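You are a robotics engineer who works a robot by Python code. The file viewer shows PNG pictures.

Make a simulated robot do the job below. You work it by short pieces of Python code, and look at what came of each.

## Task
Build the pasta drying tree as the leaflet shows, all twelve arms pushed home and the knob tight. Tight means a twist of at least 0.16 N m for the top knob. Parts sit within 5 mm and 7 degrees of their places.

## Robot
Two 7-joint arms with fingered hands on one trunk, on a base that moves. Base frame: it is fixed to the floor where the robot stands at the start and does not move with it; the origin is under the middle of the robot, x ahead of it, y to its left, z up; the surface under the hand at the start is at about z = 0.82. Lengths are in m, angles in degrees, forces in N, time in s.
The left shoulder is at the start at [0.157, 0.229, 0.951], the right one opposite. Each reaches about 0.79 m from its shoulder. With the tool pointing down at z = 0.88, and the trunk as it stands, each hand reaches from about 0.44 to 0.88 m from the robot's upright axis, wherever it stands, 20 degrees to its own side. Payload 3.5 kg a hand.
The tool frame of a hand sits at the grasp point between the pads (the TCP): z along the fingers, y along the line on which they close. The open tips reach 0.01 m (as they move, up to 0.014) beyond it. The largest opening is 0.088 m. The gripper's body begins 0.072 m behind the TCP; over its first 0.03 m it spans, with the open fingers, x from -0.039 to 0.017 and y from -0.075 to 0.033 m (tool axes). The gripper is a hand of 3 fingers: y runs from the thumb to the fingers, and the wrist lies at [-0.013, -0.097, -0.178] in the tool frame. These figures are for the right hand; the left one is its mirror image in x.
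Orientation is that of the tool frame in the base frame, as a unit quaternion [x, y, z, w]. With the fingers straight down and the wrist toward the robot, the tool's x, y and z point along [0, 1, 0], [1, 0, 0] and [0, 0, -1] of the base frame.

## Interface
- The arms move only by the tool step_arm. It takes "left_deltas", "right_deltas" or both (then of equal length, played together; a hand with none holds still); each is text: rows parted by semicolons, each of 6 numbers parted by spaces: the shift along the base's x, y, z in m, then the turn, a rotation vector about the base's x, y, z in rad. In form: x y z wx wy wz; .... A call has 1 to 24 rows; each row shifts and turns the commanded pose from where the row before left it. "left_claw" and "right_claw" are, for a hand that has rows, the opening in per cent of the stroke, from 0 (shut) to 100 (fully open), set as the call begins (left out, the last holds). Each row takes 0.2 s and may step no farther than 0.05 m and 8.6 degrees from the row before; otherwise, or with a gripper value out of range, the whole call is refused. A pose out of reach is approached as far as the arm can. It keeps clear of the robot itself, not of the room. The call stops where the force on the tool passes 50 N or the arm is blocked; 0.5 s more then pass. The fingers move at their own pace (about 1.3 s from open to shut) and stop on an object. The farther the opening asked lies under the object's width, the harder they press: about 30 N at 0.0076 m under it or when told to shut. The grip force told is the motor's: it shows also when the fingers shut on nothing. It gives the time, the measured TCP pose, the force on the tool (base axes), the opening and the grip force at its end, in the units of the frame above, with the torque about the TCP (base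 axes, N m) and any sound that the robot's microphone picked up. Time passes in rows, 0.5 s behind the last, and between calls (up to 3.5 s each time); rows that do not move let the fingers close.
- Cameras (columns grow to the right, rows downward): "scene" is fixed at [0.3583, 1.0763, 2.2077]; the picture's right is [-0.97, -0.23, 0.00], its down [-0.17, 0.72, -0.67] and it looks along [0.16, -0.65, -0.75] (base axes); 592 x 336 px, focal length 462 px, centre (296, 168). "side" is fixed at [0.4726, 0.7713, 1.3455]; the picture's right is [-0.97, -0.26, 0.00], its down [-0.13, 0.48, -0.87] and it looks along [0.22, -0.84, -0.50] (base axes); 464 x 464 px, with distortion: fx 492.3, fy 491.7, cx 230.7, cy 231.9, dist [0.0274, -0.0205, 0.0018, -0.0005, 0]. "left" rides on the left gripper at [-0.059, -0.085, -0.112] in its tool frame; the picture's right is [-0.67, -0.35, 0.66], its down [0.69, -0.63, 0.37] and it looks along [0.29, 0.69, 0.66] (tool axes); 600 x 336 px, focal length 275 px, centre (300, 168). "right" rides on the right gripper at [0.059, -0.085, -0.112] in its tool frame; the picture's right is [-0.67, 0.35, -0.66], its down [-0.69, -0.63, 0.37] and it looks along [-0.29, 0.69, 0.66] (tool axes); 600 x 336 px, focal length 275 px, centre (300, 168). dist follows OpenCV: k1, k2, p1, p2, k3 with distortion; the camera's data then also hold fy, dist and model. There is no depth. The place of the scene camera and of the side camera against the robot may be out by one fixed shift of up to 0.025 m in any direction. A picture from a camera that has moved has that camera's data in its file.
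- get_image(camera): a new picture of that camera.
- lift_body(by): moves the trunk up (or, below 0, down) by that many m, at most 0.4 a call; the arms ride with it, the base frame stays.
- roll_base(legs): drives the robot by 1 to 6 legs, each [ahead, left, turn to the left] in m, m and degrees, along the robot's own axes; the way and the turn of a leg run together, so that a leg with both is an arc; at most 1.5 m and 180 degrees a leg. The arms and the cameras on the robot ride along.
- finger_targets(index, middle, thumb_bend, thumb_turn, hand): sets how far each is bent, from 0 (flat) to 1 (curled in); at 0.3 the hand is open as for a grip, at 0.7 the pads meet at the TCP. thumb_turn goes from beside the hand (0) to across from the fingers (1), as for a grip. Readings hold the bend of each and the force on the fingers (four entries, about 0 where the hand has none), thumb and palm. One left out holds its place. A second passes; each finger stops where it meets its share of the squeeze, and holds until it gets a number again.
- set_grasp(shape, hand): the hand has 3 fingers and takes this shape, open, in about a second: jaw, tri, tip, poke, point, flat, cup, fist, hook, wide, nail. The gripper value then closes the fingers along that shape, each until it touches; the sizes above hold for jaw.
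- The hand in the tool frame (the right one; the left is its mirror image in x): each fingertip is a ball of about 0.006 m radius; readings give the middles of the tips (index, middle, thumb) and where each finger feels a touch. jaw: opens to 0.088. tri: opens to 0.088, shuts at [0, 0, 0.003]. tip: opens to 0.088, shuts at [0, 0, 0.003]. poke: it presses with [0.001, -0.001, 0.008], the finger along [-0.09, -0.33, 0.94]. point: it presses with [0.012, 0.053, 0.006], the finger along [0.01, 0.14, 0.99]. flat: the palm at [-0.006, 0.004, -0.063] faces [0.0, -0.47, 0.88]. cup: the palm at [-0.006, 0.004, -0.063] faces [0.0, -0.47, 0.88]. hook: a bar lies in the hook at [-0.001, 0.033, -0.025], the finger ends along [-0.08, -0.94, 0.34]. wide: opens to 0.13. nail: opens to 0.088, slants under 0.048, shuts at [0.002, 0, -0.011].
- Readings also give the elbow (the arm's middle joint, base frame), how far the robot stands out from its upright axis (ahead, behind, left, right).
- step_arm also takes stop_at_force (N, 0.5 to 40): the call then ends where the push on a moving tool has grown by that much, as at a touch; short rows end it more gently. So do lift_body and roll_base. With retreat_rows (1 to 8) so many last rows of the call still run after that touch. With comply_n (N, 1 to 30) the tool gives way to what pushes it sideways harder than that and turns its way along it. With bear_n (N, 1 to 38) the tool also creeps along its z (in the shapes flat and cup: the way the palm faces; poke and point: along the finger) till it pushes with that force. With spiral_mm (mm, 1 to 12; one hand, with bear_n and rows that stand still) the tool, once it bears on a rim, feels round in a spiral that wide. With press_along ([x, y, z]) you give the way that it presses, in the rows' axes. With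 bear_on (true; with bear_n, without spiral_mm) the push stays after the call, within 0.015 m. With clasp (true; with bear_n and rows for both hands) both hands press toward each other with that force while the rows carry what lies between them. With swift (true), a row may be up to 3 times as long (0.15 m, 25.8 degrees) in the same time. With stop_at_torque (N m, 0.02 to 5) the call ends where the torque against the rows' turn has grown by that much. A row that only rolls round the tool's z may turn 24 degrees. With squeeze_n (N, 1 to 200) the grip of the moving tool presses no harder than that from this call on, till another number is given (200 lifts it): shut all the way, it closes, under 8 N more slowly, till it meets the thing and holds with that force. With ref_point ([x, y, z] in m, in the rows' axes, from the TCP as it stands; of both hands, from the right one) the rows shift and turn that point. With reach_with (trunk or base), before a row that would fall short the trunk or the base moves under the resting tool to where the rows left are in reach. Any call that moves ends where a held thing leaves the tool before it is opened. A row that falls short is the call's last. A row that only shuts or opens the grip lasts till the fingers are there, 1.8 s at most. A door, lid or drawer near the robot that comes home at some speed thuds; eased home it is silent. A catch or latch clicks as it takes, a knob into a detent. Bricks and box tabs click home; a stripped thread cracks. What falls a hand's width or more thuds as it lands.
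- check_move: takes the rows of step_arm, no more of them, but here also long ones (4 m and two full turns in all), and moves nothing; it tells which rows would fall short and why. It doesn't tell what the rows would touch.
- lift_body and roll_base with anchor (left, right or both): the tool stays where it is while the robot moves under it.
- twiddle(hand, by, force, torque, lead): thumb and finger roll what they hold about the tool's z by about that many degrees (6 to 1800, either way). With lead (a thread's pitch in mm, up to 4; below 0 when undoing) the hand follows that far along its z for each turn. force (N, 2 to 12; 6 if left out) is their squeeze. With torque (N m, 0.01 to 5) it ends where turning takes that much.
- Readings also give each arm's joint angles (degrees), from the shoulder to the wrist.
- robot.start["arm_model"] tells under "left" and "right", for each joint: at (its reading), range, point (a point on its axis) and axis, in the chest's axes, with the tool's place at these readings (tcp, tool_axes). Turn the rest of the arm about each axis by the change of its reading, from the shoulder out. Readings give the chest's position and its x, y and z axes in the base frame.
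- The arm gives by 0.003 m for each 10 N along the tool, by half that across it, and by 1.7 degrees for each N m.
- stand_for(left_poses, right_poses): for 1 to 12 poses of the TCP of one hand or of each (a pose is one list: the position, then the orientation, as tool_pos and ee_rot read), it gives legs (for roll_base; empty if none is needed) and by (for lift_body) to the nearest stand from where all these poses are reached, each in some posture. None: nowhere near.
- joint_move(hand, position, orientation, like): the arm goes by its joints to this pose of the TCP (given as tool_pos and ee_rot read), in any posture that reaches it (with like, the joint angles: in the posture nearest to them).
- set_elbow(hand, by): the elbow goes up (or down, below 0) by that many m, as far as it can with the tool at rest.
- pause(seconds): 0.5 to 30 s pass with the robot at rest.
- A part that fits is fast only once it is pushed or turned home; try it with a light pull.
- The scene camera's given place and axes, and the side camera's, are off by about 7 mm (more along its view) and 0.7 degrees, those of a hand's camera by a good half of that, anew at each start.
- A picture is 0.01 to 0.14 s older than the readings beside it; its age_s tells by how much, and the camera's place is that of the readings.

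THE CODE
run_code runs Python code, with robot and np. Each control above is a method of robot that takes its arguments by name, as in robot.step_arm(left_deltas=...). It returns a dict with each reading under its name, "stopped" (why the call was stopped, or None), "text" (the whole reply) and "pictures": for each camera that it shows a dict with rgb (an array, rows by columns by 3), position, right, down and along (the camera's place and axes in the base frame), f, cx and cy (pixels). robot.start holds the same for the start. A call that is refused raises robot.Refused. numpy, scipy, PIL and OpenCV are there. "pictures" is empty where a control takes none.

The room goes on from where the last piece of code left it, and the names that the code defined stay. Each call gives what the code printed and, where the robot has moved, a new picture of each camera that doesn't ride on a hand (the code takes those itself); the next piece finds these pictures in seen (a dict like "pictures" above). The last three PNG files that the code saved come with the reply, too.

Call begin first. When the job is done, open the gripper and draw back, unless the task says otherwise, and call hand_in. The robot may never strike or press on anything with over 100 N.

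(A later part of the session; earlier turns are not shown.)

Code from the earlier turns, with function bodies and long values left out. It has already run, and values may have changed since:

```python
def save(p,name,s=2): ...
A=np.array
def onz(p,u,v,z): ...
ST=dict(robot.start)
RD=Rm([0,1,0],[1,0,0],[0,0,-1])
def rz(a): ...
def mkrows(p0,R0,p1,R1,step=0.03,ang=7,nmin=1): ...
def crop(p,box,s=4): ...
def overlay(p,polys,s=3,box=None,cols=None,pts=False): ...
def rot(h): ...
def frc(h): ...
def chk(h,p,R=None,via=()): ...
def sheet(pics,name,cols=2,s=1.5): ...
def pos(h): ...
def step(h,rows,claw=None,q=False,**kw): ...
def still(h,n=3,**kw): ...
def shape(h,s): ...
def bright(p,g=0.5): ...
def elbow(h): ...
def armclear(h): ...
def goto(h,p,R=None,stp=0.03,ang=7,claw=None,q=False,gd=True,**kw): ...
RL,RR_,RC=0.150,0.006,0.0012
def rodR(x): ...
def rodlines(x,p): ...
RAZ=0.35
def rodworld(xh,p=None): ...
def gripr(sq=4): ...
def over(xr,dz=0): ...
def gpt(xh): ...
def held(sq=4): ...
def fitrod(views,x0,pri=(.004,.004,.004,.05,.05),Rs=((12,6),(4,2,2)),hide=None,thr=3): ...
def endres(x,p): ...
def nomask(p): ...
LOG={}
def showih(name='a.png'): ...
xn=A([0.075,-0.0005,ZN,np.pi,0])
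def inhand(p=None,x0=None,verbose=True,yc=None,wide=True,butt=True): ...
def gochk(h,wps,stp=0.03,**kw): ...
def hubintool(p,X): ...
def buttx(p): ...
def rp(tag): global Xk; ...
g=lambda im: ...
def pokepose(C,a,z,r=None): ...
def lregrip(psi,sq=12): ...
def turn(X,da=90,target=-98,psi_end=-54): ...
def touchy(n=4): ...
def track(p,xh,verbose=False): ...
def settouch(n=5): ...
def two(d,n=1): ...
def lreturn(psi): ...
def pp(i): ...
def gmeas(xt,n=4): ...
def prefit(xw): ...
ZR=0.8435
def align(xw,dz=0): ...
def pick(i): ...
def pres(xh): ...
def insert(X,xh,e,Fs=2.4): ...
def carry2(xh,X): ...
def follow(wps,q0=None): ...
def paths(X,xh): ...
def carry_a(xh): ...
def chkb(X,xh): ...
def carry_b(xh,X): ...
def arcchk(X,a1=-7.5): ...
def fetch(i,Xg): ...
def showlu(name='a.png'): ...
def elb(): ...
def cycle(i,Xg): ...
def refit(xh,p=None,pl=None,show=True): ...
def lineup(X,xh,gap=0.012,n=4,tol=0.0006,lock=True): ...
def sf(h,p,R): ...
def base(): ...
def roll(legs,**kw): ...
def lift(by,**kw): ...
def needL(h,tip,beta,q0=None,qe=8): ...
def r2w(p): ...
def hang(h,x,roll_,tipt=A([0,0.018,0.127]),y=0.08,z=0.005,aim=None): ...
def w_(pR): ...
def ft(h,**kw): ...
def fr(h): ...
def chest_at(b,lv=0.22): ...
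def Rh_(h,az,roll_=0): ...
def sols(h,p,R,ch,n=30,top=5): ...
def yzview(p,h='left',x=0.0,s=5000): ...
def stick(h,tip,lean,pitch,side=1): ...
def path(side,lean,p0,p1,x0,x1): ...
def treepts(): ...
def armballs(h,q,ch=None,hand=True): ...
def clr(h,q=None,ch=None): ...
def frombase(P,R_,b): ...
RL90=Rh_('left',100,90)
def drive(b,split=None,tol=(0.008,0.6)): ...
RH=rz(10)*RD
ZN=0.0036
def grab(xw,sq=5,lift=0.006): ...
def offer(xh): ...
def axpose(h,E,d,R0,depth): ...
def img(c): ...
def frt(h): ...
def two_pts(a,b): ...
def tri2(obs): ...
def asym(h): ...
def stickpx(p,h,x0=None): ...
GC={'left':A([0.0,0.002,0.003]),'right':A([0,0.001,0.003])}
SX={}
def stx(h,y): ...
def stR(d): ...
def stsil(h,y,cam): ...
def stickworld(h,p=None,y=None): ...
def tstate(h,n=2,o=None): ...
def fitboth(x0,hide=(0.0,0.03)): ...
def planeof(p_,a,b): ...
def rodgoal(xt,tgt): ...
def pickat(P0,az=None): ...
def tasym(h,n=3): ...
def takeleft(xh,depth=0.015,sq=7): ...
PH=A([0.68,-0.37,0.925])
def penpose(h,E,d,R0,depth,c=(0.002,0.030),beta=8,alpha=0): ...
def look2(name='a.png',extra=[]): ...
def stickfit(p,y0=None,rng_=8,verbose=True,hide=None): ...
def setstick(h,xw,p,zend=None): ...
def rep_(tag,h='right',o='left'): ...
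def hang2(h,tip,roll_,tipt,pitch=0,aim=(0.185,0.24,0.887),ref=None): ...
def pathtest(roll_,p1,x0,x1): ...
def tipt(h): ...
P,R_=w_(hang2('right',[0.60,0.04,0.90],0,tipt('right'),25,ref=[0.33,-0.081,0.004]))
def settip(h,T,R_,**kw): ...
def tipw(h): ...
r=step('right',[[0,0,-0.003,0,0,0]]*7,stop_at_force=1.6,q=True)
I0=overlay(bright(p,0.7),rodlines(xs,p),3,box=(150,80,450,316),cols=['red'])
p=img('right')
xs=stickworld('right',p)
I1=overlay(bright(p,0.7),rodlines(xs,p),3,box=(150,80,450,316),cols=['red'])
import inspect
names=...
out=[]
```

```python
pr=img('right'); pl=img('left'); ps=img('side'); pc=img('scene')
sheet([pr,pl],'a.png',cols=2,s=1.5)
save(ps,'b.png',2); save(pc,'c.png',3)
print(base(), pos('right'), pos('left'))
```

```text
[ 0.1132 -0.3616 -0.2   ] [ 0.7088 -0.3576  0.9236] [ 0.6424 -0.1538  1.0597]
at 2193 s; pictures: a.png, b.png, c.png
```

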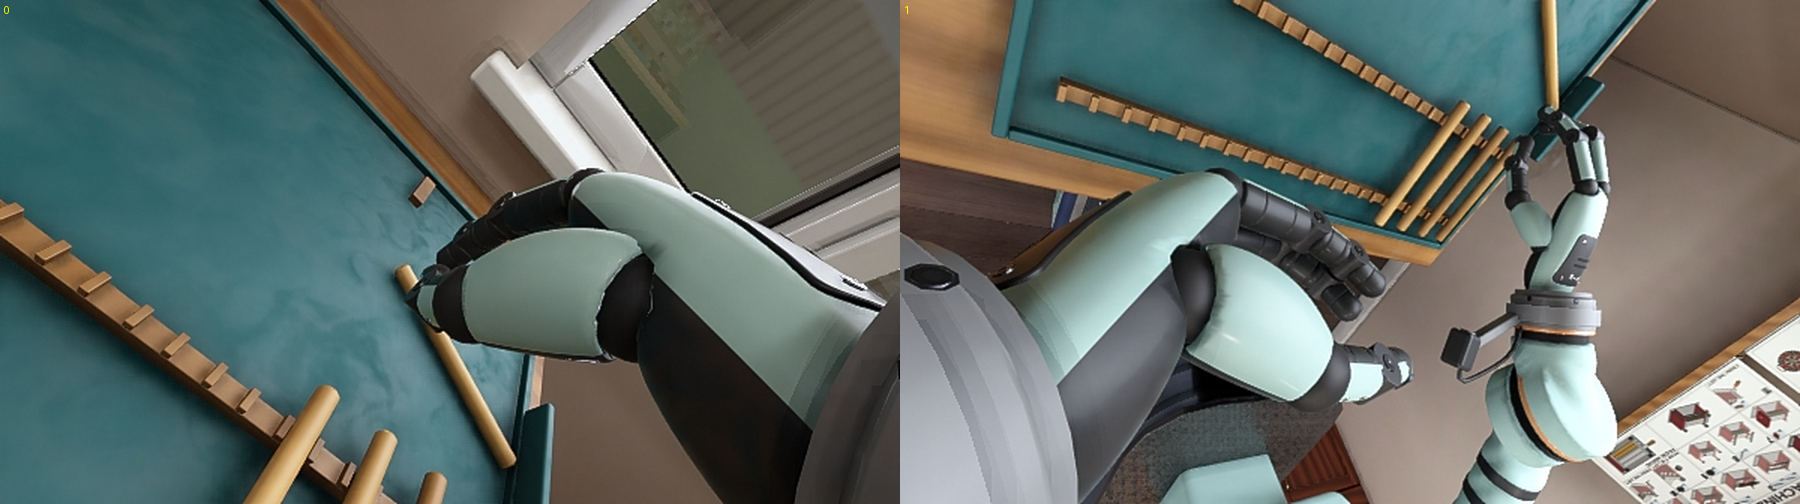

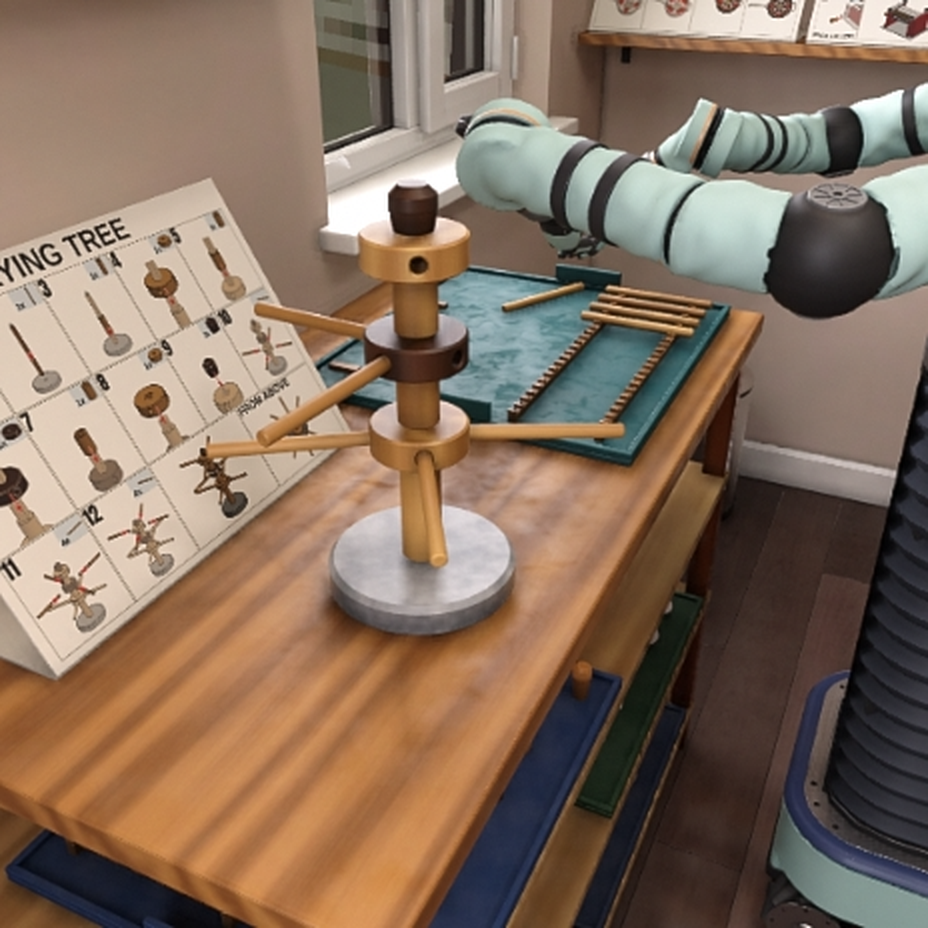

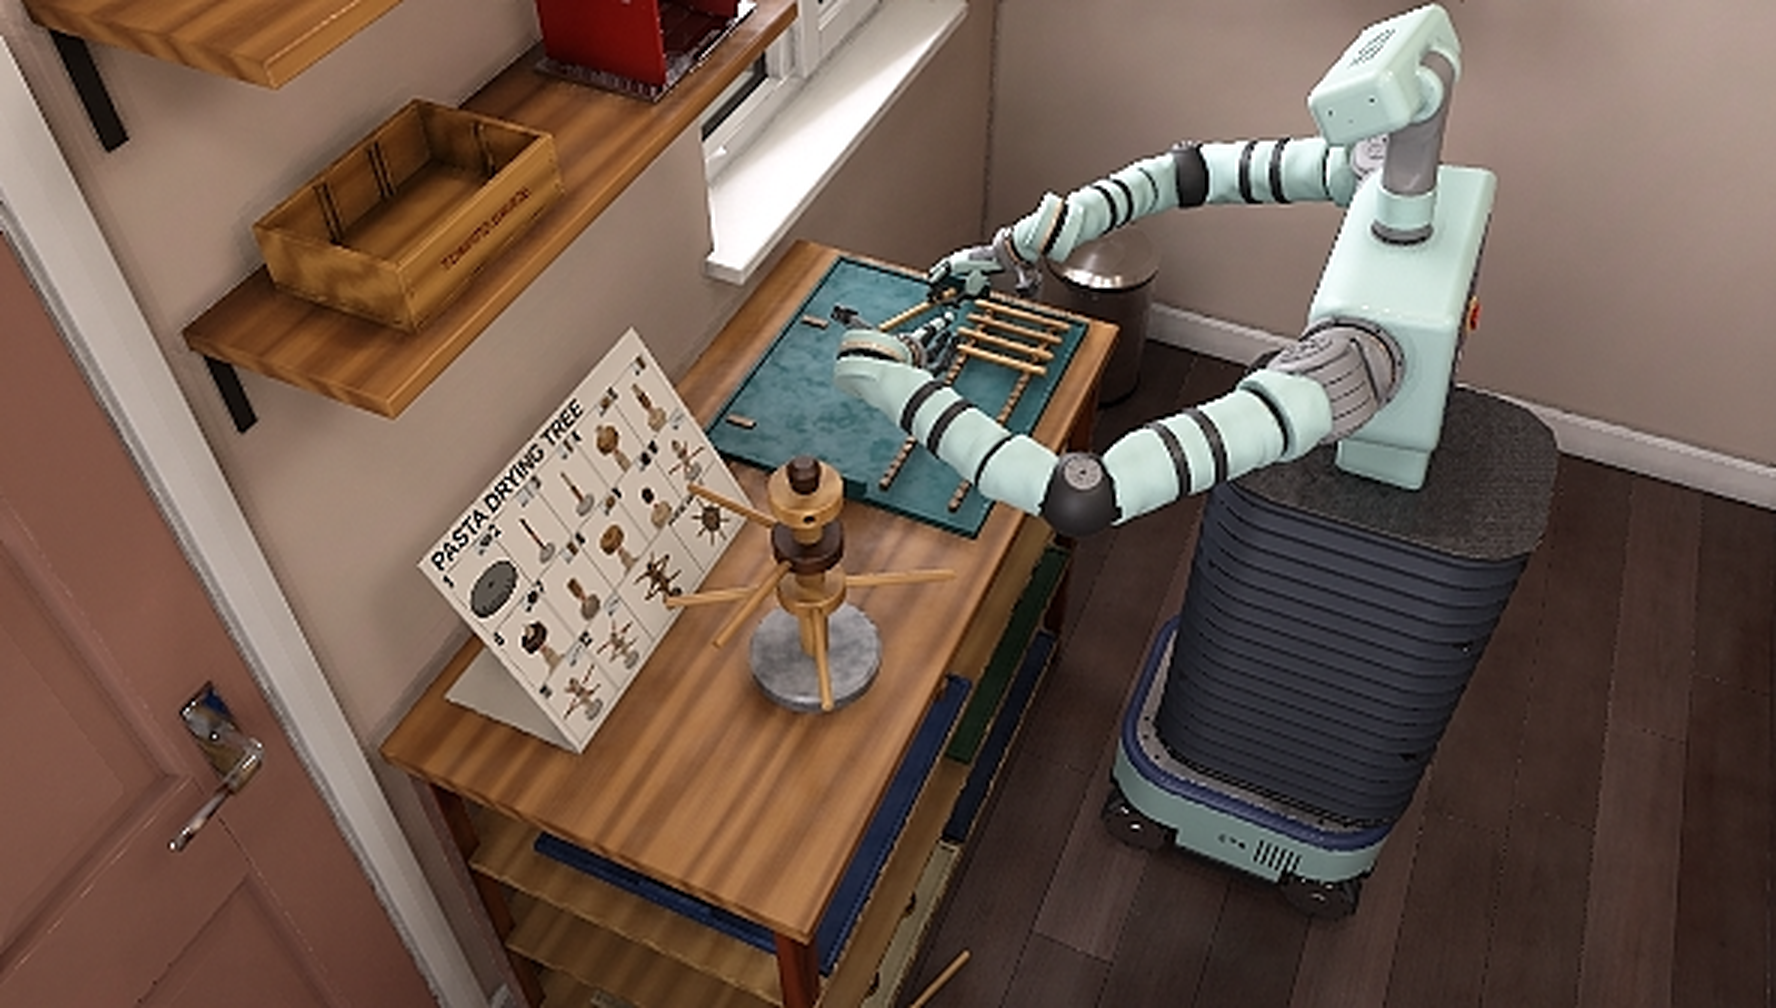

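```python
shape('right','tri'); still('right',2,claw=26,q=True)
pr=img('right'); pl=img('left')
a=onz(pr,404/1.5,270/1.5,0.831); b=onz(pr,506/1.5,462/1.5,0.831); print(a,b,np.linalg.norm(a-b))
x0=two_pts(a,b); x0[2]=0.831; x0[4]=0
x7=fitrod([nomask(pr)],x0,pri=(.004,.004,1e-6,.05,1e-6),Rs=((8,5),(3,2,2)),hide=(0.01,0.06))
print(x7[:3],np.degrees(x7[3:]),x7[:3]+rodR(x7).apply([RL,0,0]))
sheet([overlay(pr,rodlines(x7,pr),1.5,cols=['red']),overlay(pl,rodlines(x7,pl),1.5,cols=['red'])],'a.png',s=1)
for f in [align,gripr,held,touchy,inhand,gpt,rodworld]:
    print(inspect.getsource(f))
print(xn,ZN,ZR,RAZ,PH,RH.as_matrix().round(2),RL90.as_matrix().round(2),GC,SX)
```

```text
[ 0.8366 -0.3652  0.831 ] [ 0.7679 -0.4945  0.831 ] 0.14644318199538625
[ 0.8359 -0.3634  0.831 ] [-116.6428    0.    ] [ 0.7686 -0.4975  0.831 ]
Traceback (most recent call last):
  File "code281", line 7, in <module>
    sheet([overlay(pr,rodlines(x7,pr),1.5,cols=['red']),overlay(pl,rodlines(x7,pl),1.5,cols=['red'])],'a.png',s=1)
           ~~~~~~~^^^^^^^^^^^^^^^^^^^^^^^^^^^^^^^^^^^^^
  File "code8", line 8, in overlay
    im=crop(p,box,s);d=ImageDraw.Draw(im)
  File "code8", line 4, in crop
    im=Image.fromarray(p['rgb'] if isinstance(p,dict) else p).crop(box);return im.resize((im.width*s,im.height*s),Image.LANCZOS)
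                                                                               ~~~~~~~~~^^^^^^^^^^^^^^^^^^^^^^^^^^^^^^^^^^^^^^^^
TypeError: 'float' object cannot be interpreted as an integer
at 2196 s; pictures: scene, side
```

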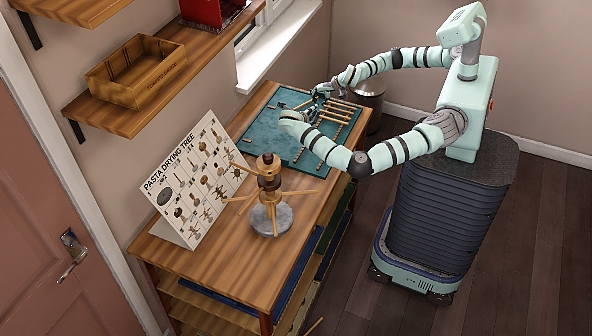

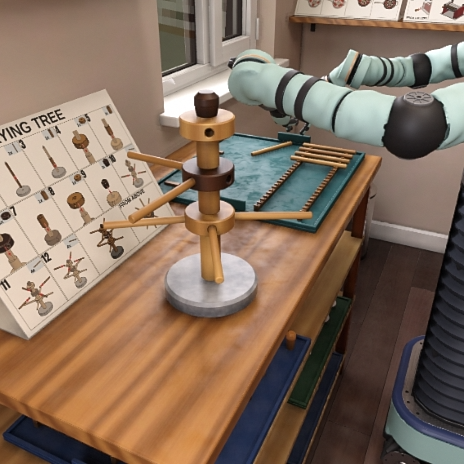

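```python
sheet([overlay(pr,rodlines(x7,pr),3,box=(200,100,450,336),cols=['red']),overlay(pl,rodlines(x7,pl),3,box=(330,0,580,236),cols=['red'])],'a.png',s=1)
print(xn,ZN,ZR,RAZ,PH,RH.as_matrix().round(2),RL90.as_matrix().round(2),GC,SX)
```

```text
[ 0.075  -0.0005  0.0044  3.1416  0.    ] 0.0036 0.8435 0.35 [ 0.68  -0.37   0.925] [[-0.17  0.98  0.  ]
 [ 0.98  0.17  0.  ]
 [ 0.    0.   -1.  ]] [[-0.98  0.    0.17]
 [-0.17  0.   -0.98]
 [-0.   -1.    0.  ]] {'left': array([0.    , 0.0016, 0.003 ]), 'right': array([0.0007, 0.0275, 0.003 ])} {'left': array([ 6.7173, -3.2766, 15.    ]), 'right': array([20.7318, -1.7236, 49.    ])}
at 2196 s; pictures: a.png
```

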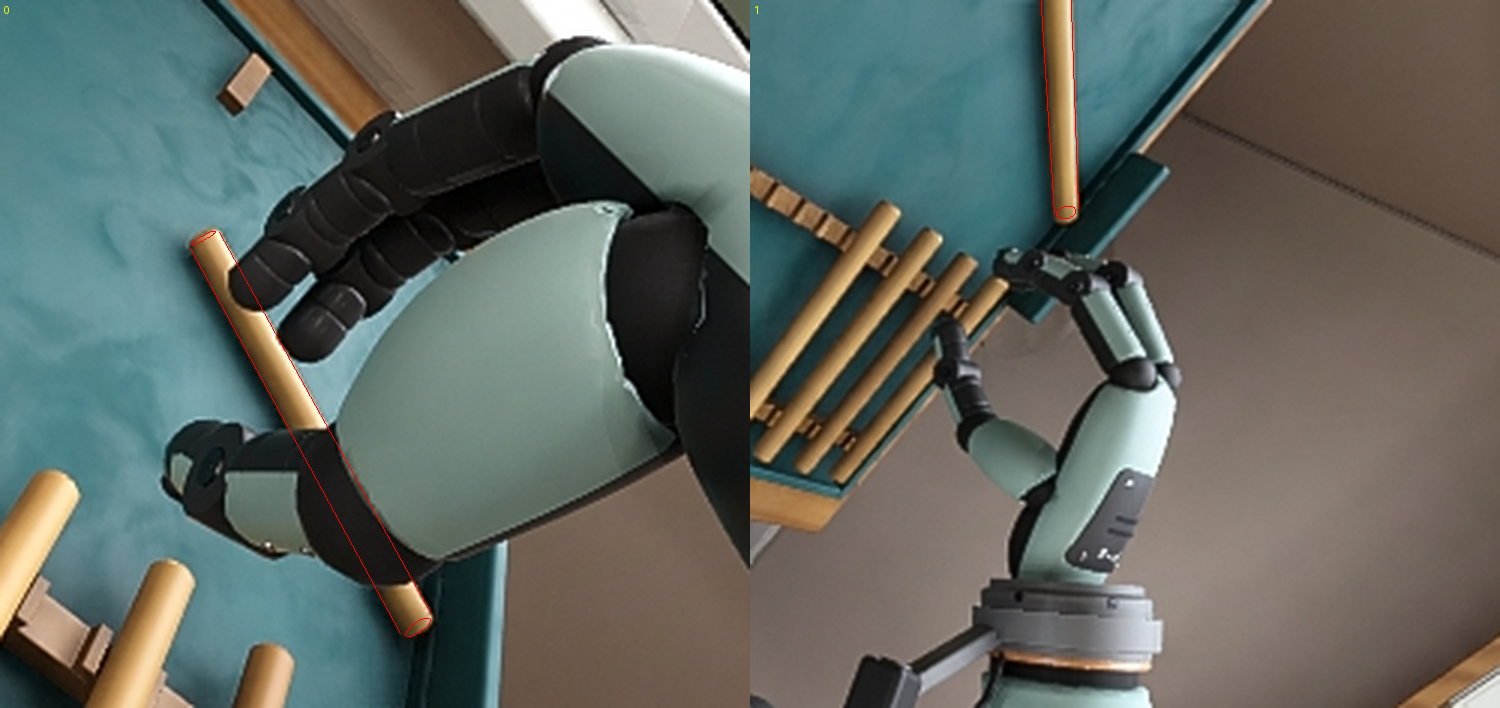

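```python
print(A(ST['right_fingertips'])*1000)
xb=fitrod([nomask(pr),nomask(pl)],x7,pri=(.004,.004,.004,.05,1e-6),Rs=((4,3),(2,2)));print(xb[:3],np.degrees(xb[3]))
ZR0=0.8435
ZR=0.831
xw=x7.copy()
p_,R_=over(xw,0.07);print(p_,chk('right',p_,R_))
gochk('right',[(p_,R_)])
p_,R_=over(xw,0.022);gochk('right',[(p_,R_)],stp=0.02,stop_at_force=4)
x_,xt,er=prefit(xw);print(((x_[:3]-xw[:3])*1000).round(1),np.degrees(x_[3]).round(2),er,xt)
pr=img('right');pl=img('left')
sheet([overlay(pr,rodlines(x_,pr),2,cols=['red']),overlay(pl,rodlines(x_,pl),3,box=(330,0,580,224),cols=['red'])],'a.png',s=1)
print(A(ST['right_joint angles']).round(),elbow('right'),armclear('right'))
```

```text
[[  7.1  17.    3. ]
 [ -6.8  17.2   2.9]
 [ -0.3 -18.3   2.4]]
[ 0.835  -0.3624  0.8328] -116.79792876982312
[ 0.8027 -0.4307  0.9054] every row is in reach
[-2.9  0.2  0. ] -117.07 [2.92, 0.9] [ 0.0735 -0.0031  0.0266  3.1519 -0.0018]
[ 79.  12. -52.  41.  52. -88.  98.] [ 0.4724 -0.5618  1.0625] 0.12615534957319302
at 2203 s; pictures: scene, side
```

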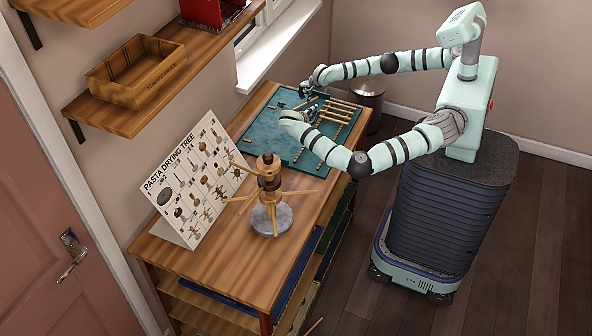

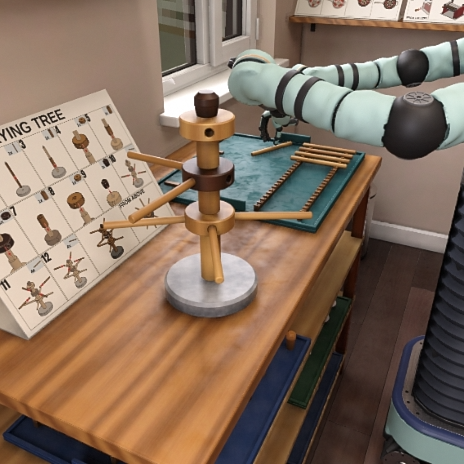

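```python
xb=fitrod([nomask(pr),nomask(pl)],x_,pri=(.004,.004,.004,.05,1e-6),Rs=((6,4),(3,2,2)));print(xb[:3],np.degrees(xb[3]),endres(xb,nomask(pr)))
xc=fitrod([nomask(pr)],xb,pri=(.004,.004,.004,.05,1e-6),Rs=((6,4),(3,2,2)),hide=(0.06,0.135));print(xc[:3],np.degrees(xc[3]),endres(xc,nomask(pr)))
sheet([overlay(pr,rodlines(xb,pr),3,box=(120,60,450,336),cols=['red']),overlay(pl,rodlines(xb,pl),3,box=(330,0,580,224),cols=['red'])],'a.png',s=1)
```

```text
[ 0.8322 -0.3617  0.8332] -116.63632125537366 [0.15, 0.05]
[ 0.8322 -0.3617  0.8331] -116.7130965447191 [0.22, 0.1]
at 2203 s; pictures: a.png
```

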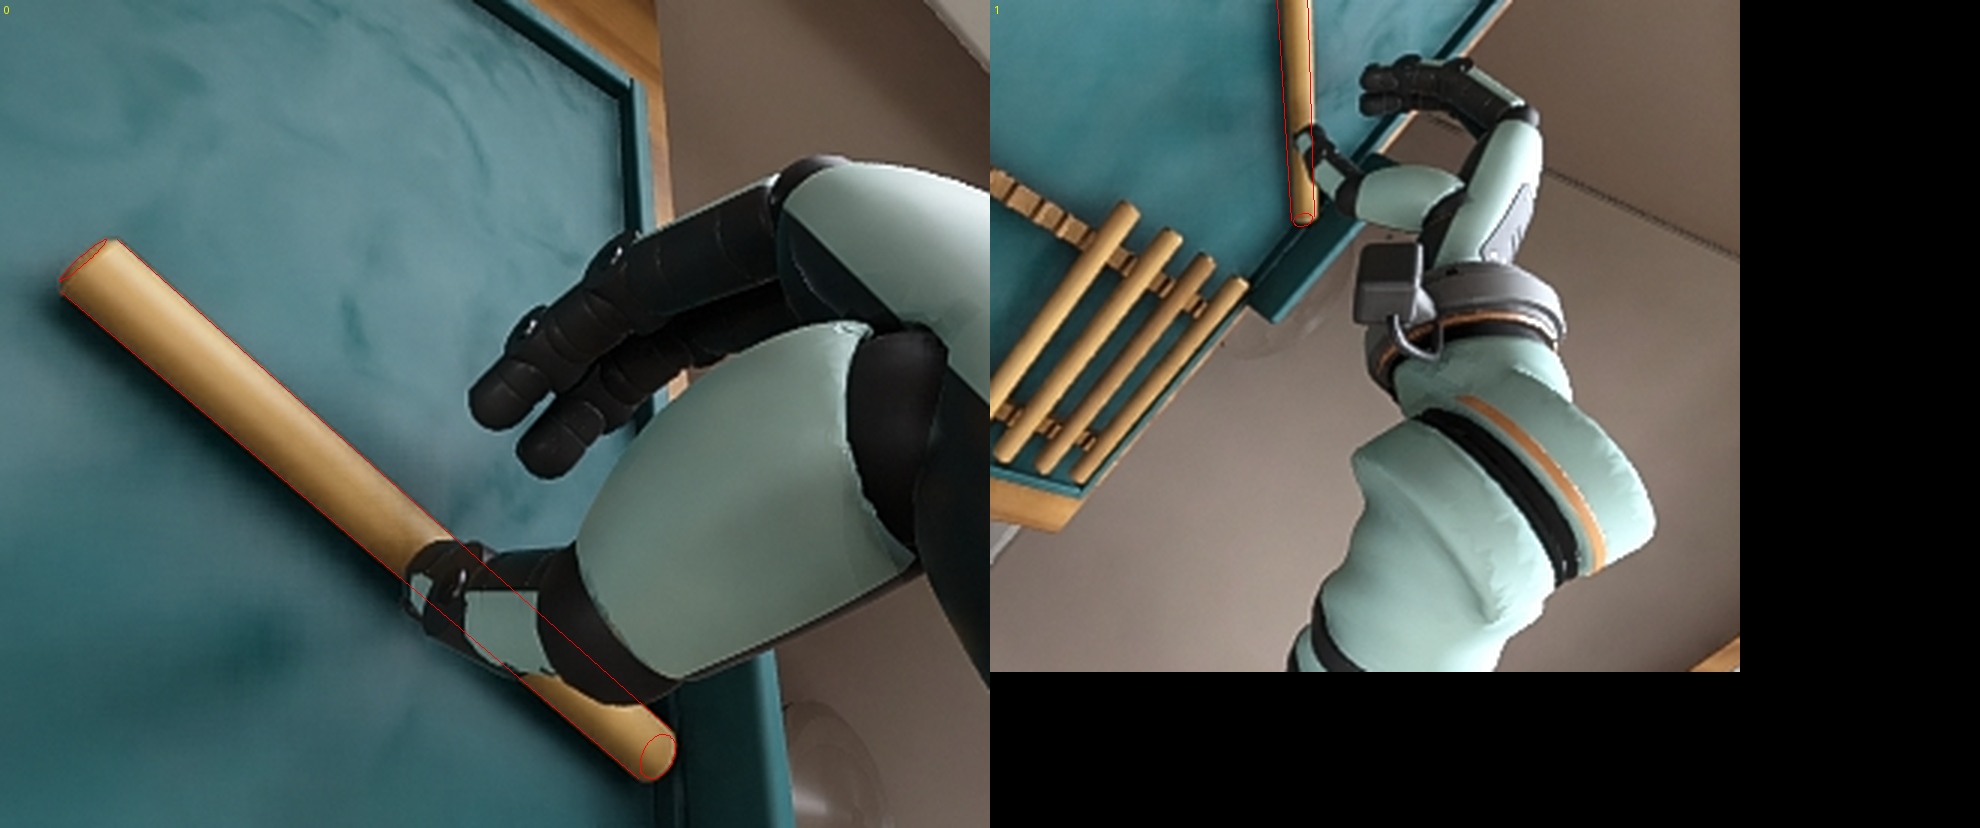

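```python
ZR=0.8332
x_=xb.copy()
p_,R_=over(x_,0);r=goto('right',p_,R_,stp=0.004,stop_at_force=2.5,q=True)
print(r['stopped'],frc('right').round(1),ST['right_finger forces'])
if not r['stopped']:
    xh,yc=grab(x_);LOG['xf']=xh[0];LOG['yc']=yc
    showih('a.png')
```

```text
None [ 0.5  0.4 -0.1] [0.0, 0.0, 0.0, 0.0, 0.0, 0.0]
  before closing: off mm [1.  0.2 1.1] ends [0.13, 0.15]
  before closing: off mm [0.6 0.1 0.6] ends [0.2, 0.09]
  before closing: off mm [-0.5  0.8  0.4] ends [0.07, 0.43]
  grip: TCP z 0.8375 touch z [4.2 5.8 3.3] yc 0.0 image z 4.8 tip [74.1  0.   5. ] az,el [-0.  -0.2] [0.16, 0.13] [2.1, 4.9, 5.8]
  before closing: off mm [-0.6 -1.2  0.8] ends [0.2, 0.24]
right t=2212 pos [ 0.8016 -0.4291  0.8378] ypr [-27.1  -0.1  -0.1] F [ 1.7 -0.6  2.4] T [ 0.05  0.02 -0.02] open 0.0231 grip 0.2 q [78, 10, -53, 39, 50, -86, 98] STOPPED: stopped in row 1 (right hand): the force on the tool changed by as much as was asked; the commanded pose now lies on the row's line, as far along as the tool got | stops so far: 1
  before closing: off mm [-0.   1.   1.5] ends [0.12, 0.16]
  before closing: off mm [-0.3  0.9  0.7] ends [0.18, 0.44]
  before closing: off mm [-0.4  0.3  0.8] ends [0.11, 0.59]
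  before closing: off mm [-0.2  0.2  0.8] ends [0.16, 0.54]
  before closing: off mm [-0.3  0.5  0.7] ends [0.08, 0.48]
  grip: TCP z 0.8376 touch z [4.1 3.9 9. ] yc -5.5 image z 0.7 tip [73.  -6.9 -4.3] az,el [-1.1  3.9] [0.29, 0.08] [1.5, 2.0, 14.0]
  before closing: off mm [-0.9  0.3 -0. ] ends [0.18, 0.36]
  grip: TCP z 0.8386 touch z [3.7 3.7 3.9] yc -0.4 image z 5.5 tip [74.1  2.6  6. ] az,el [ 2.3 -0.4] [0.12, 0.08] [1.7, 2.1, 4.3]
right t=2226 pos [ 0.8028 -0.4285  0.8379] ypr [-27.6   0.   -0.1] F [0.8 0.7 1.2] T [0.01 0.02 0.01] open 0.0210 grip 0.1 q [78, 9, -53, 37, 50, -85, 97] STOPPED: stopped in row 1 (right hand): the force on the tool changed by as much as was asked; the commanded pose now lies on the row's line, as far along as the tool got | stops so far: 1
  before closing: off mm [-0.6 -0.7  0.9] ends [0.14, 0.1]
right t=2227 pos [ 0.8026 -0.4284  0.8368] ypr [-27.1  -0.1  -0.2] F [ 0.9 -0.2  1. ] T [-0.01 -0.01  0.02] open 0.0221 grip 0.1 q [78, 9, -53, 37, 50, -85, 97] STOPPED: stopped in row 1 (right hand): the force on the tool changed by as much as was asked; the commanded pose now lies on the row's line, as far along as the tool got | stops so far: 1
  before closing: off mm [-0.5 -0.1 -0.3] ends [0.23, 1.2]
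  grip: TCP z 0.8369 touch z [5.  3.1 3.3] yc -0.8 image z 4.8 tip [74.8 -0.2  4.8] az,el [0.4 0. ] [0.17, 0.17] [3.4, 1.9, 4.9]
  before closing: off mm [-0.4 -0.5  0.6] ends [0.19, 1.29]
right t=2232 pos [ 0.8027 -0.4285  0.8368] ypr [-27.1  -0.1  -0.2] F [-0.5 -0.2  0.2] T [-0.01  0.02 -0.01] open 0.0237 grip 0.0 q [78, 9, -52, 37, 49, -85, 97] STOPPED: stopped in row 1 (right hand): the force on the tool changed by as much as was asked; the commanded pose now lies on the row's line, as far along as the tool got | stops so far: 1
  before closing: off mm [-0.4 -0.9  0.5] ends [0.16, 1.33]
  grip: TCP z 0.8377 touch z [4.9 4.3 4.8] yc -1.2 image z 4.2 tip [75.  -3.5  3.3] az,el [-1.7  0.7] [0.14, 0.2] [4.6, 2.6, 7.9]
  before closing: off mm [0.2 0.4 1.4] ends [0.24, 0.4]
right t=2238 pos [ 0.8026 -0.4289  0.8382] ypr [-27.1  -0.1  -0.1] F [ 0.7 -0.8  3.2] T [ 0.02 -0.04 -0.01] open 0.0226 grip 0.0 q [78, 9, -52, 37, 49, -85, 97] STOPPED: stopped in row 1 (right hand): the force on the tool changed by as much as was asked; the commanded pose now lies on the row's line, as far along as the tool got | stops so far: 1
  before closing: off mm [0.1 0.2 2. ] ends [0.16, 0.21]
right t=2239 pos [ 0.8028 -0.429   0.8383] ypr [-27.1   0.    0. ] F [-0.8  1.   1.1] T [ 0.01 -0.01 -0.04] open 0.0226 grip 0.1 q [78, 10, -52, 37, 49, -85, 97] STOPPED: stopped in row 1 (right hand): the force on the tool changed by as much as was asked; the commanded pose now lies on the row's line, as far along as the tool got | stops so far: 1
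  before closing: off mm [-0.   0.1  2.1] ends [0.14, 0.22]
right t=2240 pos [ 0.8024 -0.4291  0.8374] ypr [-27.1  -0.1  -0.2] F [-0.1  0.3  0. ] T [-0.01 -0.   -0.02] open 0.0229 grip 0.0 q [78, 9, -52, 37, 49, -85, 97] STOPPED: stopped in row 1 (right hand): the force on the tool changed by as much as was asked; the commanded pose now lies on the row's line, as far along as the tool got | stops so far: 1
  before closing: off mm [-0.7  0.   1.2] ends [0.11, 0.56]
right t=2241 pos [ 0.8018 -0.4293  0.8379] ypr [-27.1  -0.1  -0.2] F [0.4 0.8 0.5] T [ 0.03 -0.   -0.03] open 0.0229 grip 0.1 q [78, 9, -52, 37, 49, -85, 97] STOPPED: stopped in row 1 (right hand): the force on the tool changed by as much as was asked; the commanded pose now lies on the row's line, as far along as the tool got | stops so far: 1
  before closing: off mm [0.  0.2 1.7] ends [0.15, 0.08]
right t=2242 pos [ 0.8021 -0.4288  0.8379] ypr [-27.1  -0.1  -0.1] F [1.8 0.3 2. ] T [-0.01 -0.04  0.01] open 0.0232 grip 0.0 q [78, 9, -52, 37, 49, -85, 97] STOPPED: stopped in row 1 (right hand): the force on the tool changed by as much as was asked; the commanded pose now lies on the row's line, as far along as the tool got | stops so far: 1
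  before closing: off mm [-0.4  0.1  1.7] ends [0.15, 0.07]
right t=2243 pos [ 0.803  -0.428   0.8388] ypr [-27.1  -0.1  -0.2] F [-0.1 -0.9  0.8] T [-0.02 -0.02  0.02] open 0.0226 grip 0.1 q [78, 9, -52, 37, 49, -85, 97] STOPPED: stopped in row 1 (right hand): the force on the tool changed by as much as was asked; the commanded pose now lies on the row's line, as far along as the tool got | stops so far: 1
  grip: TCP z 0.8385 touch z [5.7 4.1 2.7] yc -0.8 image z 5.9 tip [74.5 -5.7  6.7] az,el [-3.8 -0.6] [0.09, 0.13] [5.9, 1.7, 5.7]
right t=2249 pos [ 0.8009 -0.4293  0.8388] ypr [-26.8  -0.2   0.1] F [ 0.3 -0.6  0.2] T [-0.    0.02 -0.01] open 0.0240 grip 0.0 q [78, 10, -52, 38, 49, -85, 97] STOPPED: stopped in row 1 (right hand): the force on the tool changed by as much as was asked; the commanded pose now lies on the row's line, as far along as the tool got | stops so far: 1
  before closing: off mm [ 0.2 -0.1  2.9] ends [0.11, 0.59]
right t=2250 pos [ 0.8013 -0.4288  0.8388] ypr [-26.8  -0.2  -0.1] F [0.1 0.6 0.4] T [ 0.02  0.   -0.02] open 0.0240 grip 0.1 q [78, 9, -52, 38, 49, -85, 97] STOPPED: stopped in row 1 (right hand): the force on the tool changed by as much as was asked; the commanded pose now lies on the row's line, as far along as the tool got | stops so far: 1
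  before closing: off mm [-0.4 -1.6  2.9] ends [0.11, 2.04]
right t=2250 pos [ 0.8014 -0.4289  0.8393] ypr [-26.8  -0.2   0.1] F [-0.1  0.2  1.9] T [ 0.01  0.02 -0.03] open 0.0212 grip 0.0 q [78, 9, -52, 38, 49, -85, 97] STOPPED: stopped in row 1 (right hand): the force on the tool changed by as much as was asked; the commanded pose now lies on the row's line, as far along as the tool got | stops so far: 1
  before closing: off mm [-0.4 -2.2  3.4] ends [0.14, 3.68]
Traceback (most recent call last):
  File "code285", line 6, in <module>
    xh,yc=grab(x_);LOG['xf']=xh[0];LOG['yc']=yc
          ~~~~^^^^
  File "code237", line 8, in grab
    x_,xt=align(xw,dz);z_pre=gpt(xt)[2];gripr(sq)
          ~~~~~^^^^^^^
  File "code194", line 5, in align
    if er[1]>2.5 or np.abs(err).max()>0.006: raise Stop('rod not where expected')
                                             ^^^^^^^^^^^^^^^^^^^^^^^^^^^^^^^^^^^^
Stop: rod not where expected
at 2250 s; pictures: scene, side
```

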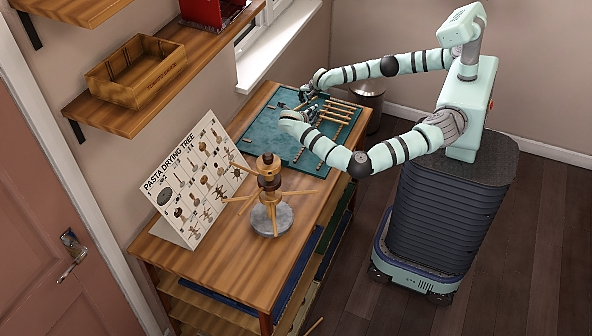

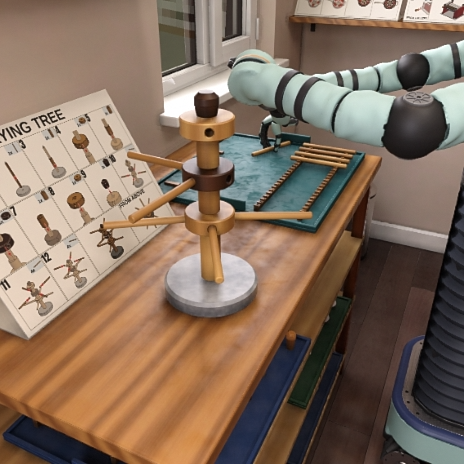

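```python
goto('right',pos('right')+[0,0,0.025],stp=0.01,q=True)
shape('right','nail'); still('right',2,claw=27,q=True); frt('right')
pr=nomask(img('right'))
xb=fitrod([pr],xb,pri=(.004,.004,1e-6,.05,1e-6),Rs=((10,6),(3,2,2)),hide=(0.06,0.135));print(xb[:3],np.degrees(xb[3]),endres(xb,pr))
pl=img('left')
sheet([overlay(pr,rodlines(xb,pr),3,box=(120,60,420,336),cols=['red']),overlay(pl,rodlines(xb,pl),3,box=(330,0,580,224),cols=['red'])],'a.png',s=1)
```

```text
right tips [[1.7, 18.2, -10.8], [-6.5, -2.7, -39.9], [1.0, -19.1, -10.9]] F [0.0, 0.0, 0.0] touch None open 0.0246 grip 0.1 Fw [-0.3  0.4  0.4]
[ 0.8313 -0.3604  0.8332] -116.94608633673784 [0.39, 1.3]
at 2254 s; pictures: scene, side, a.png
```

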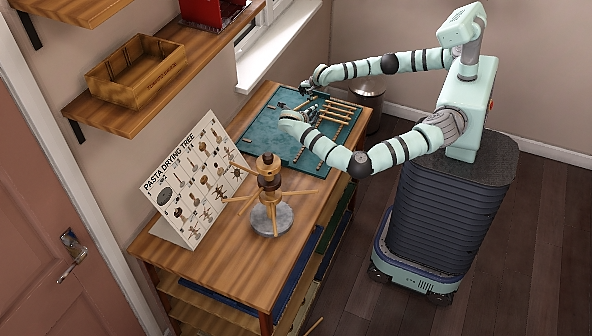

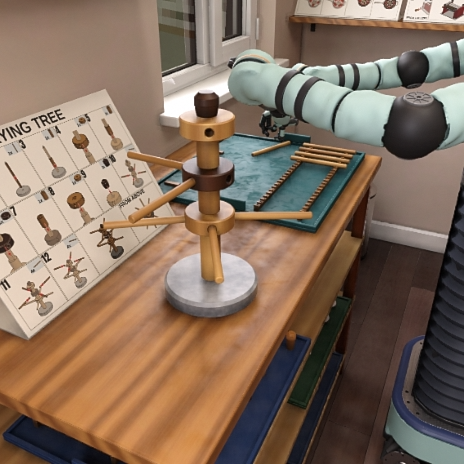

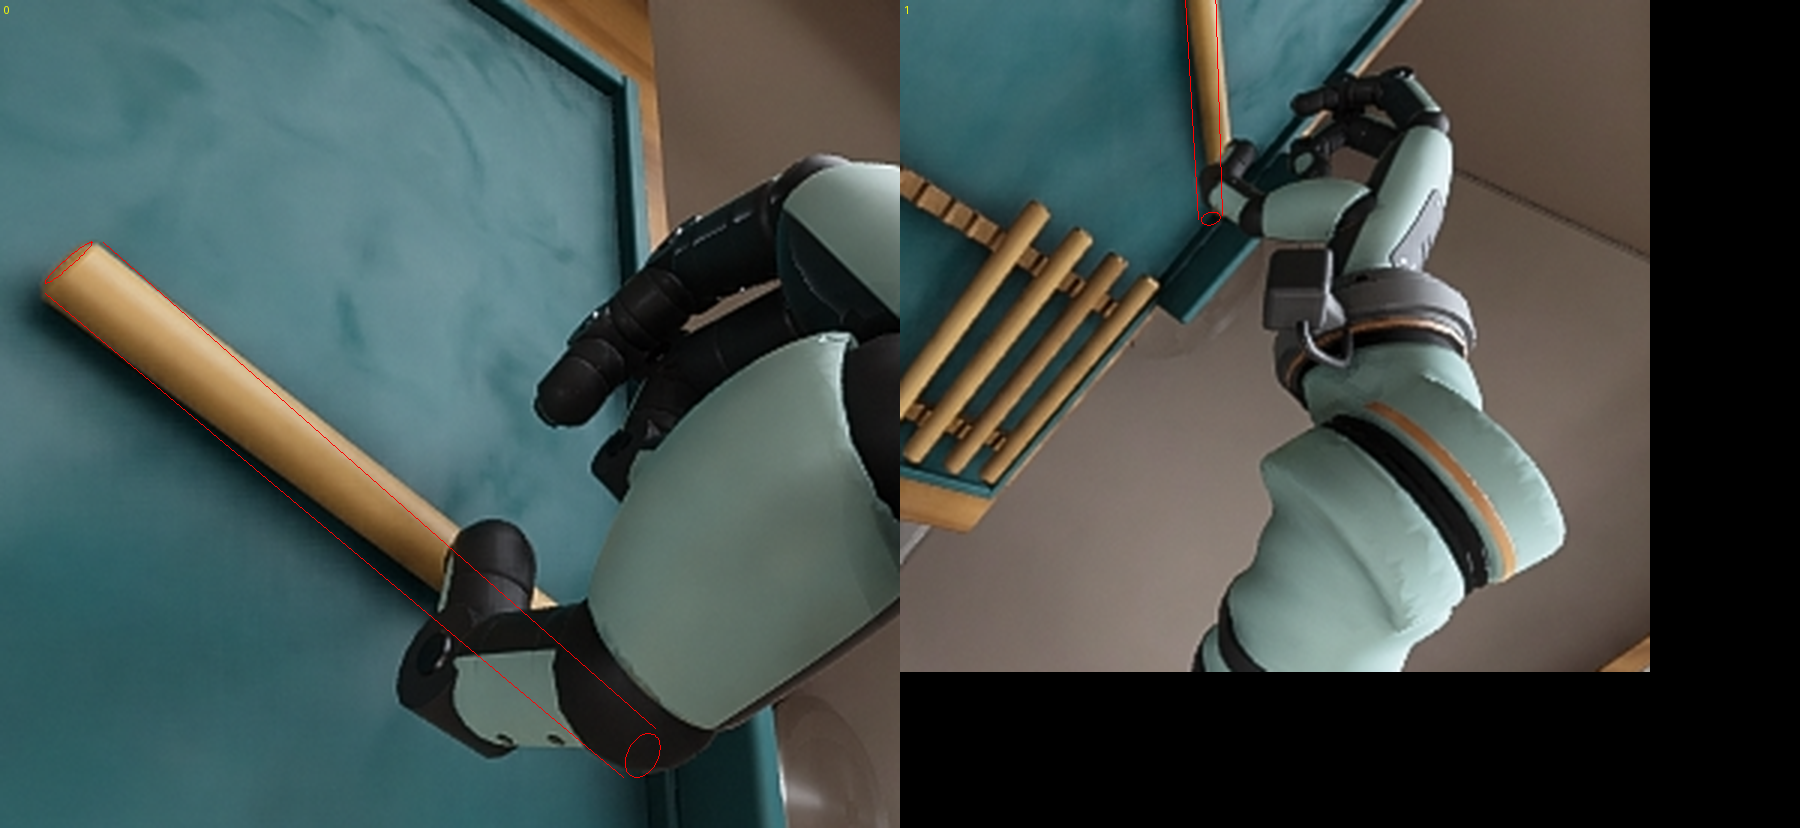

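```python
xb=fitrod([pr,nomask(pl)],xb,pri=(.004,.004,1e-6,.05,1e-6),Rs=((4,3),(2,2)),hide=(0.085,0.2));print(xb[:3],np.degrees(xb[3]))
M=xb[:3]+rodR(xb).apply([0.075,0,0]);R_=rz(np.degrees(xb[3])+90)*RD
P=np.r_[M[:2],0.8272+0.006+0.004]-R_.apply([0.0014,-0.0004,-0.0108])
r=goto('right',P,R_,stp=0.005,stop_at_force=3,q=True);print(r['stopped'],pos('right'))
r=still('right',6,bear_n=3);frt('right')
r=still('right',4,claw=0,squeeze_n=5,bear_n=3);frt('right')
r=step('right',[[0,0,0.008,0,0,0]]*2+[np.zeros(6)]*2);frt('right')
pr=img('right');pl=img('left')
sheet([crop(pr,(120,60,420,336),3),crop(pl,(330,0,580,224),3)],'a.png',s=1)
```

```text
[ 0.8322 -0.3608  0.8332] -117.35261685471076
None [ 0.7971 -0.4291  0.8261]
right t=2258 pos [ 0.797  -0.4275  0.8227] ypr [-27.2  -0.3   0.1] F [1.2 0.5 4.4] T [-0.01 -0.07  0.03] open 0.0241 grip 0.1 q [76, 9, -52, 37, 47, -84, 98] | stops so far: 1
  right tips [[1.7, 18.2, -10.8], [-8.3, -3.1, -38.6], [1.2, -18.4, -12.5]] F [4.3, 0.0, 0.8] touch [[4.8, 14.3, -5.4], None, [0.7, -16.9, -4.3]] open 0.0241 grip 0.1 Fw [1.2 0.5 4.4]
right t=2259 pos [ 0.7968 -0.4275  0.8222] ypr [-27.3  -0.1  -0.1] F [ 0.3 -0.6  1.8] T [-0.01  0.02 -0.02] open 0.0108 grip 5.1 q [76, 9, -52, 37, 47, -84, 98] | stops so far: 1
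  right tips [[2.7, 8.7, -11.0], [-7.4, -3.1, -40.3], [1.8, -13.6, -12.2]] F [2.6, 0.0, 1.9] touch [[4.8, 7.7, -8.1], None, [1.4, -8.7, -9.9]] open 0.0108 grip 5.1 Fw [ 0.3 -0.6  1.8]
right t=2260 pos [ 0.7972 -0.428   0.8376] ypr [-27.3  -0.1  -0.1] F [-0.4  0.5 -0.9] T [-0.01 -0.    0.  ] open 0.0081 grip 5.2 q [76, 10, -50, 41, 48, -88, 99] | stops so far: 1
  right tips [[2.7, 8.7, -11.0], [-7.0, -3.4, -46.6], [2.2, -12.6, -12.0]] F [3.6, 0.1, 3.6] touch [[1.3, 5.0, -10.6], None, [1.4, -7.7, -12.6]] open 0.0081 grip 5.2 Fw [-0.4  0.5 -0.9]
at 2260 s; pictures: scene, side, a.png
```

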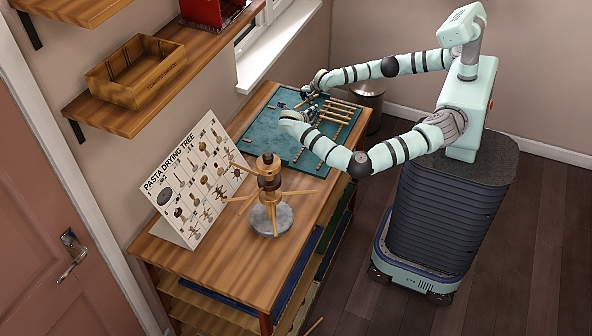

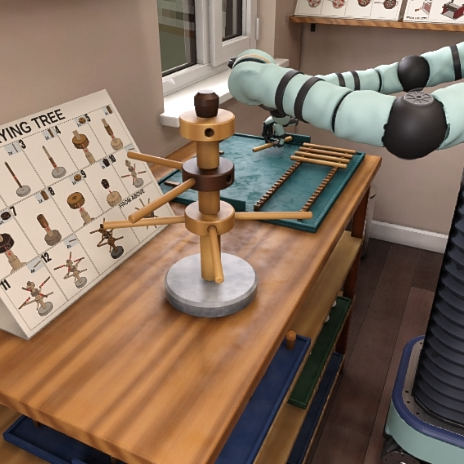

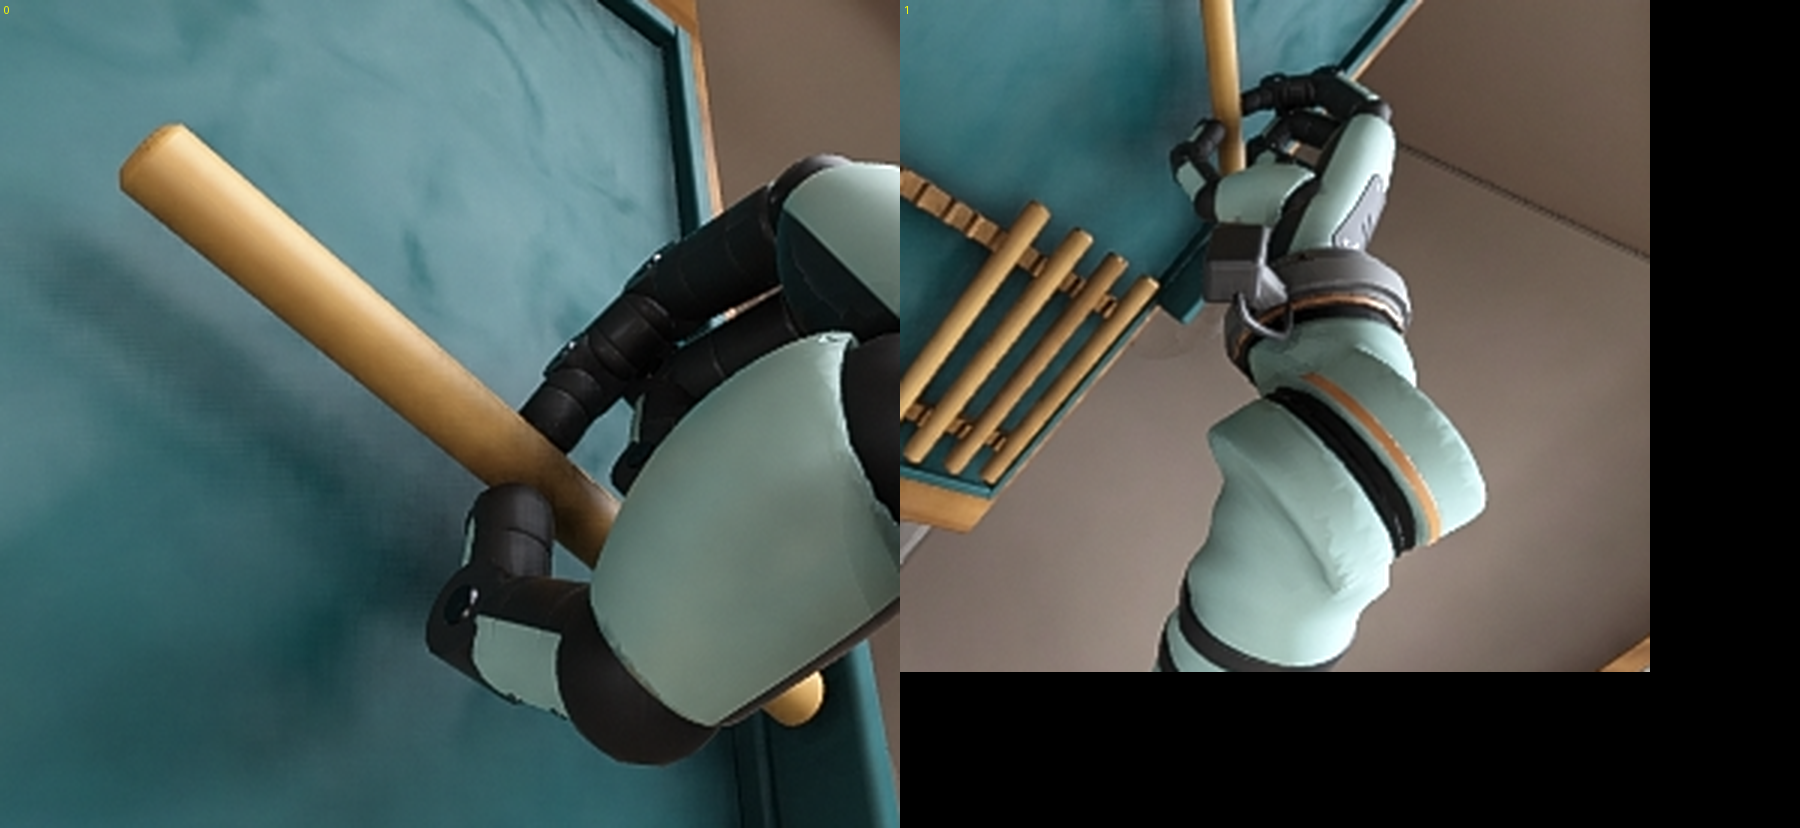

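```python
z0=pos('right')[2]
gochk('right',[(A([0.775,-0.29,z0]),rz(0)*RD)],stp=0.02);frt('right')
r=goto('right',A([0.775,-0.29,0.8228]),stp=0.004,stop_at_force=2,q=True);print(r['stopped'],pos('right'));frt('right')
still('right',3,claw=27,q=True)
goto('right',pos('right')+[0,0,0.07],stp=0.012,q=True)
shape('right','tri');still('right',2,claw=26,q=True)
pr=nomask(img('right'));pl=nomask(img('left'))
x7=fitrod([pr,pl],[0.775,-0.215,0.8332,-np.pi/2,0],pri=(.006,.006,1e-6,.08,1e-6),Rs=((14,8),(3,2,2)));print(x7[:3],np.degrees(x7[3]))
sheet([overlay(pr,rodlines(x7,pr),3,box=(120,60,420,336),cols=['red']),overlay(pl,rodlines(x7,pl),3,box=(250,0,580,276),cols=['red'])],'a.png',s=1)
ZR=ZR0
```

```text
right tips [[3.3, 7.7, -11.0], [-7.0, -1.5, -48.2], [0.2, -12.4, -11.4]] F [4.2, 0.0, 4.1] touch [[2.6, 5.2, -11.8], None, [2.6, -7.0, -11.8]] open 0.0080 grip 5.4 Fw [-0.2  0.4 -0.5]
None [ 0.7754 -0.2899  0.8228]
  right tips [[3.3, 7.7, -11.0], [-7.0, -1.5, -48.2], [0.2, -12.4, -11.4]] F [4.3, 0.0, 4.3] touch [[2.6, 4.6, -11.1], None, [2.6, -7.3, -12.0]] open 0.0081 grip 5.6 Fw [ 0.6 -0.3  0.2]
[ 0.7702 -0.2135  0.8332] -86.12702941612446
at 2272 s; pictures: scene, side, a.png
```

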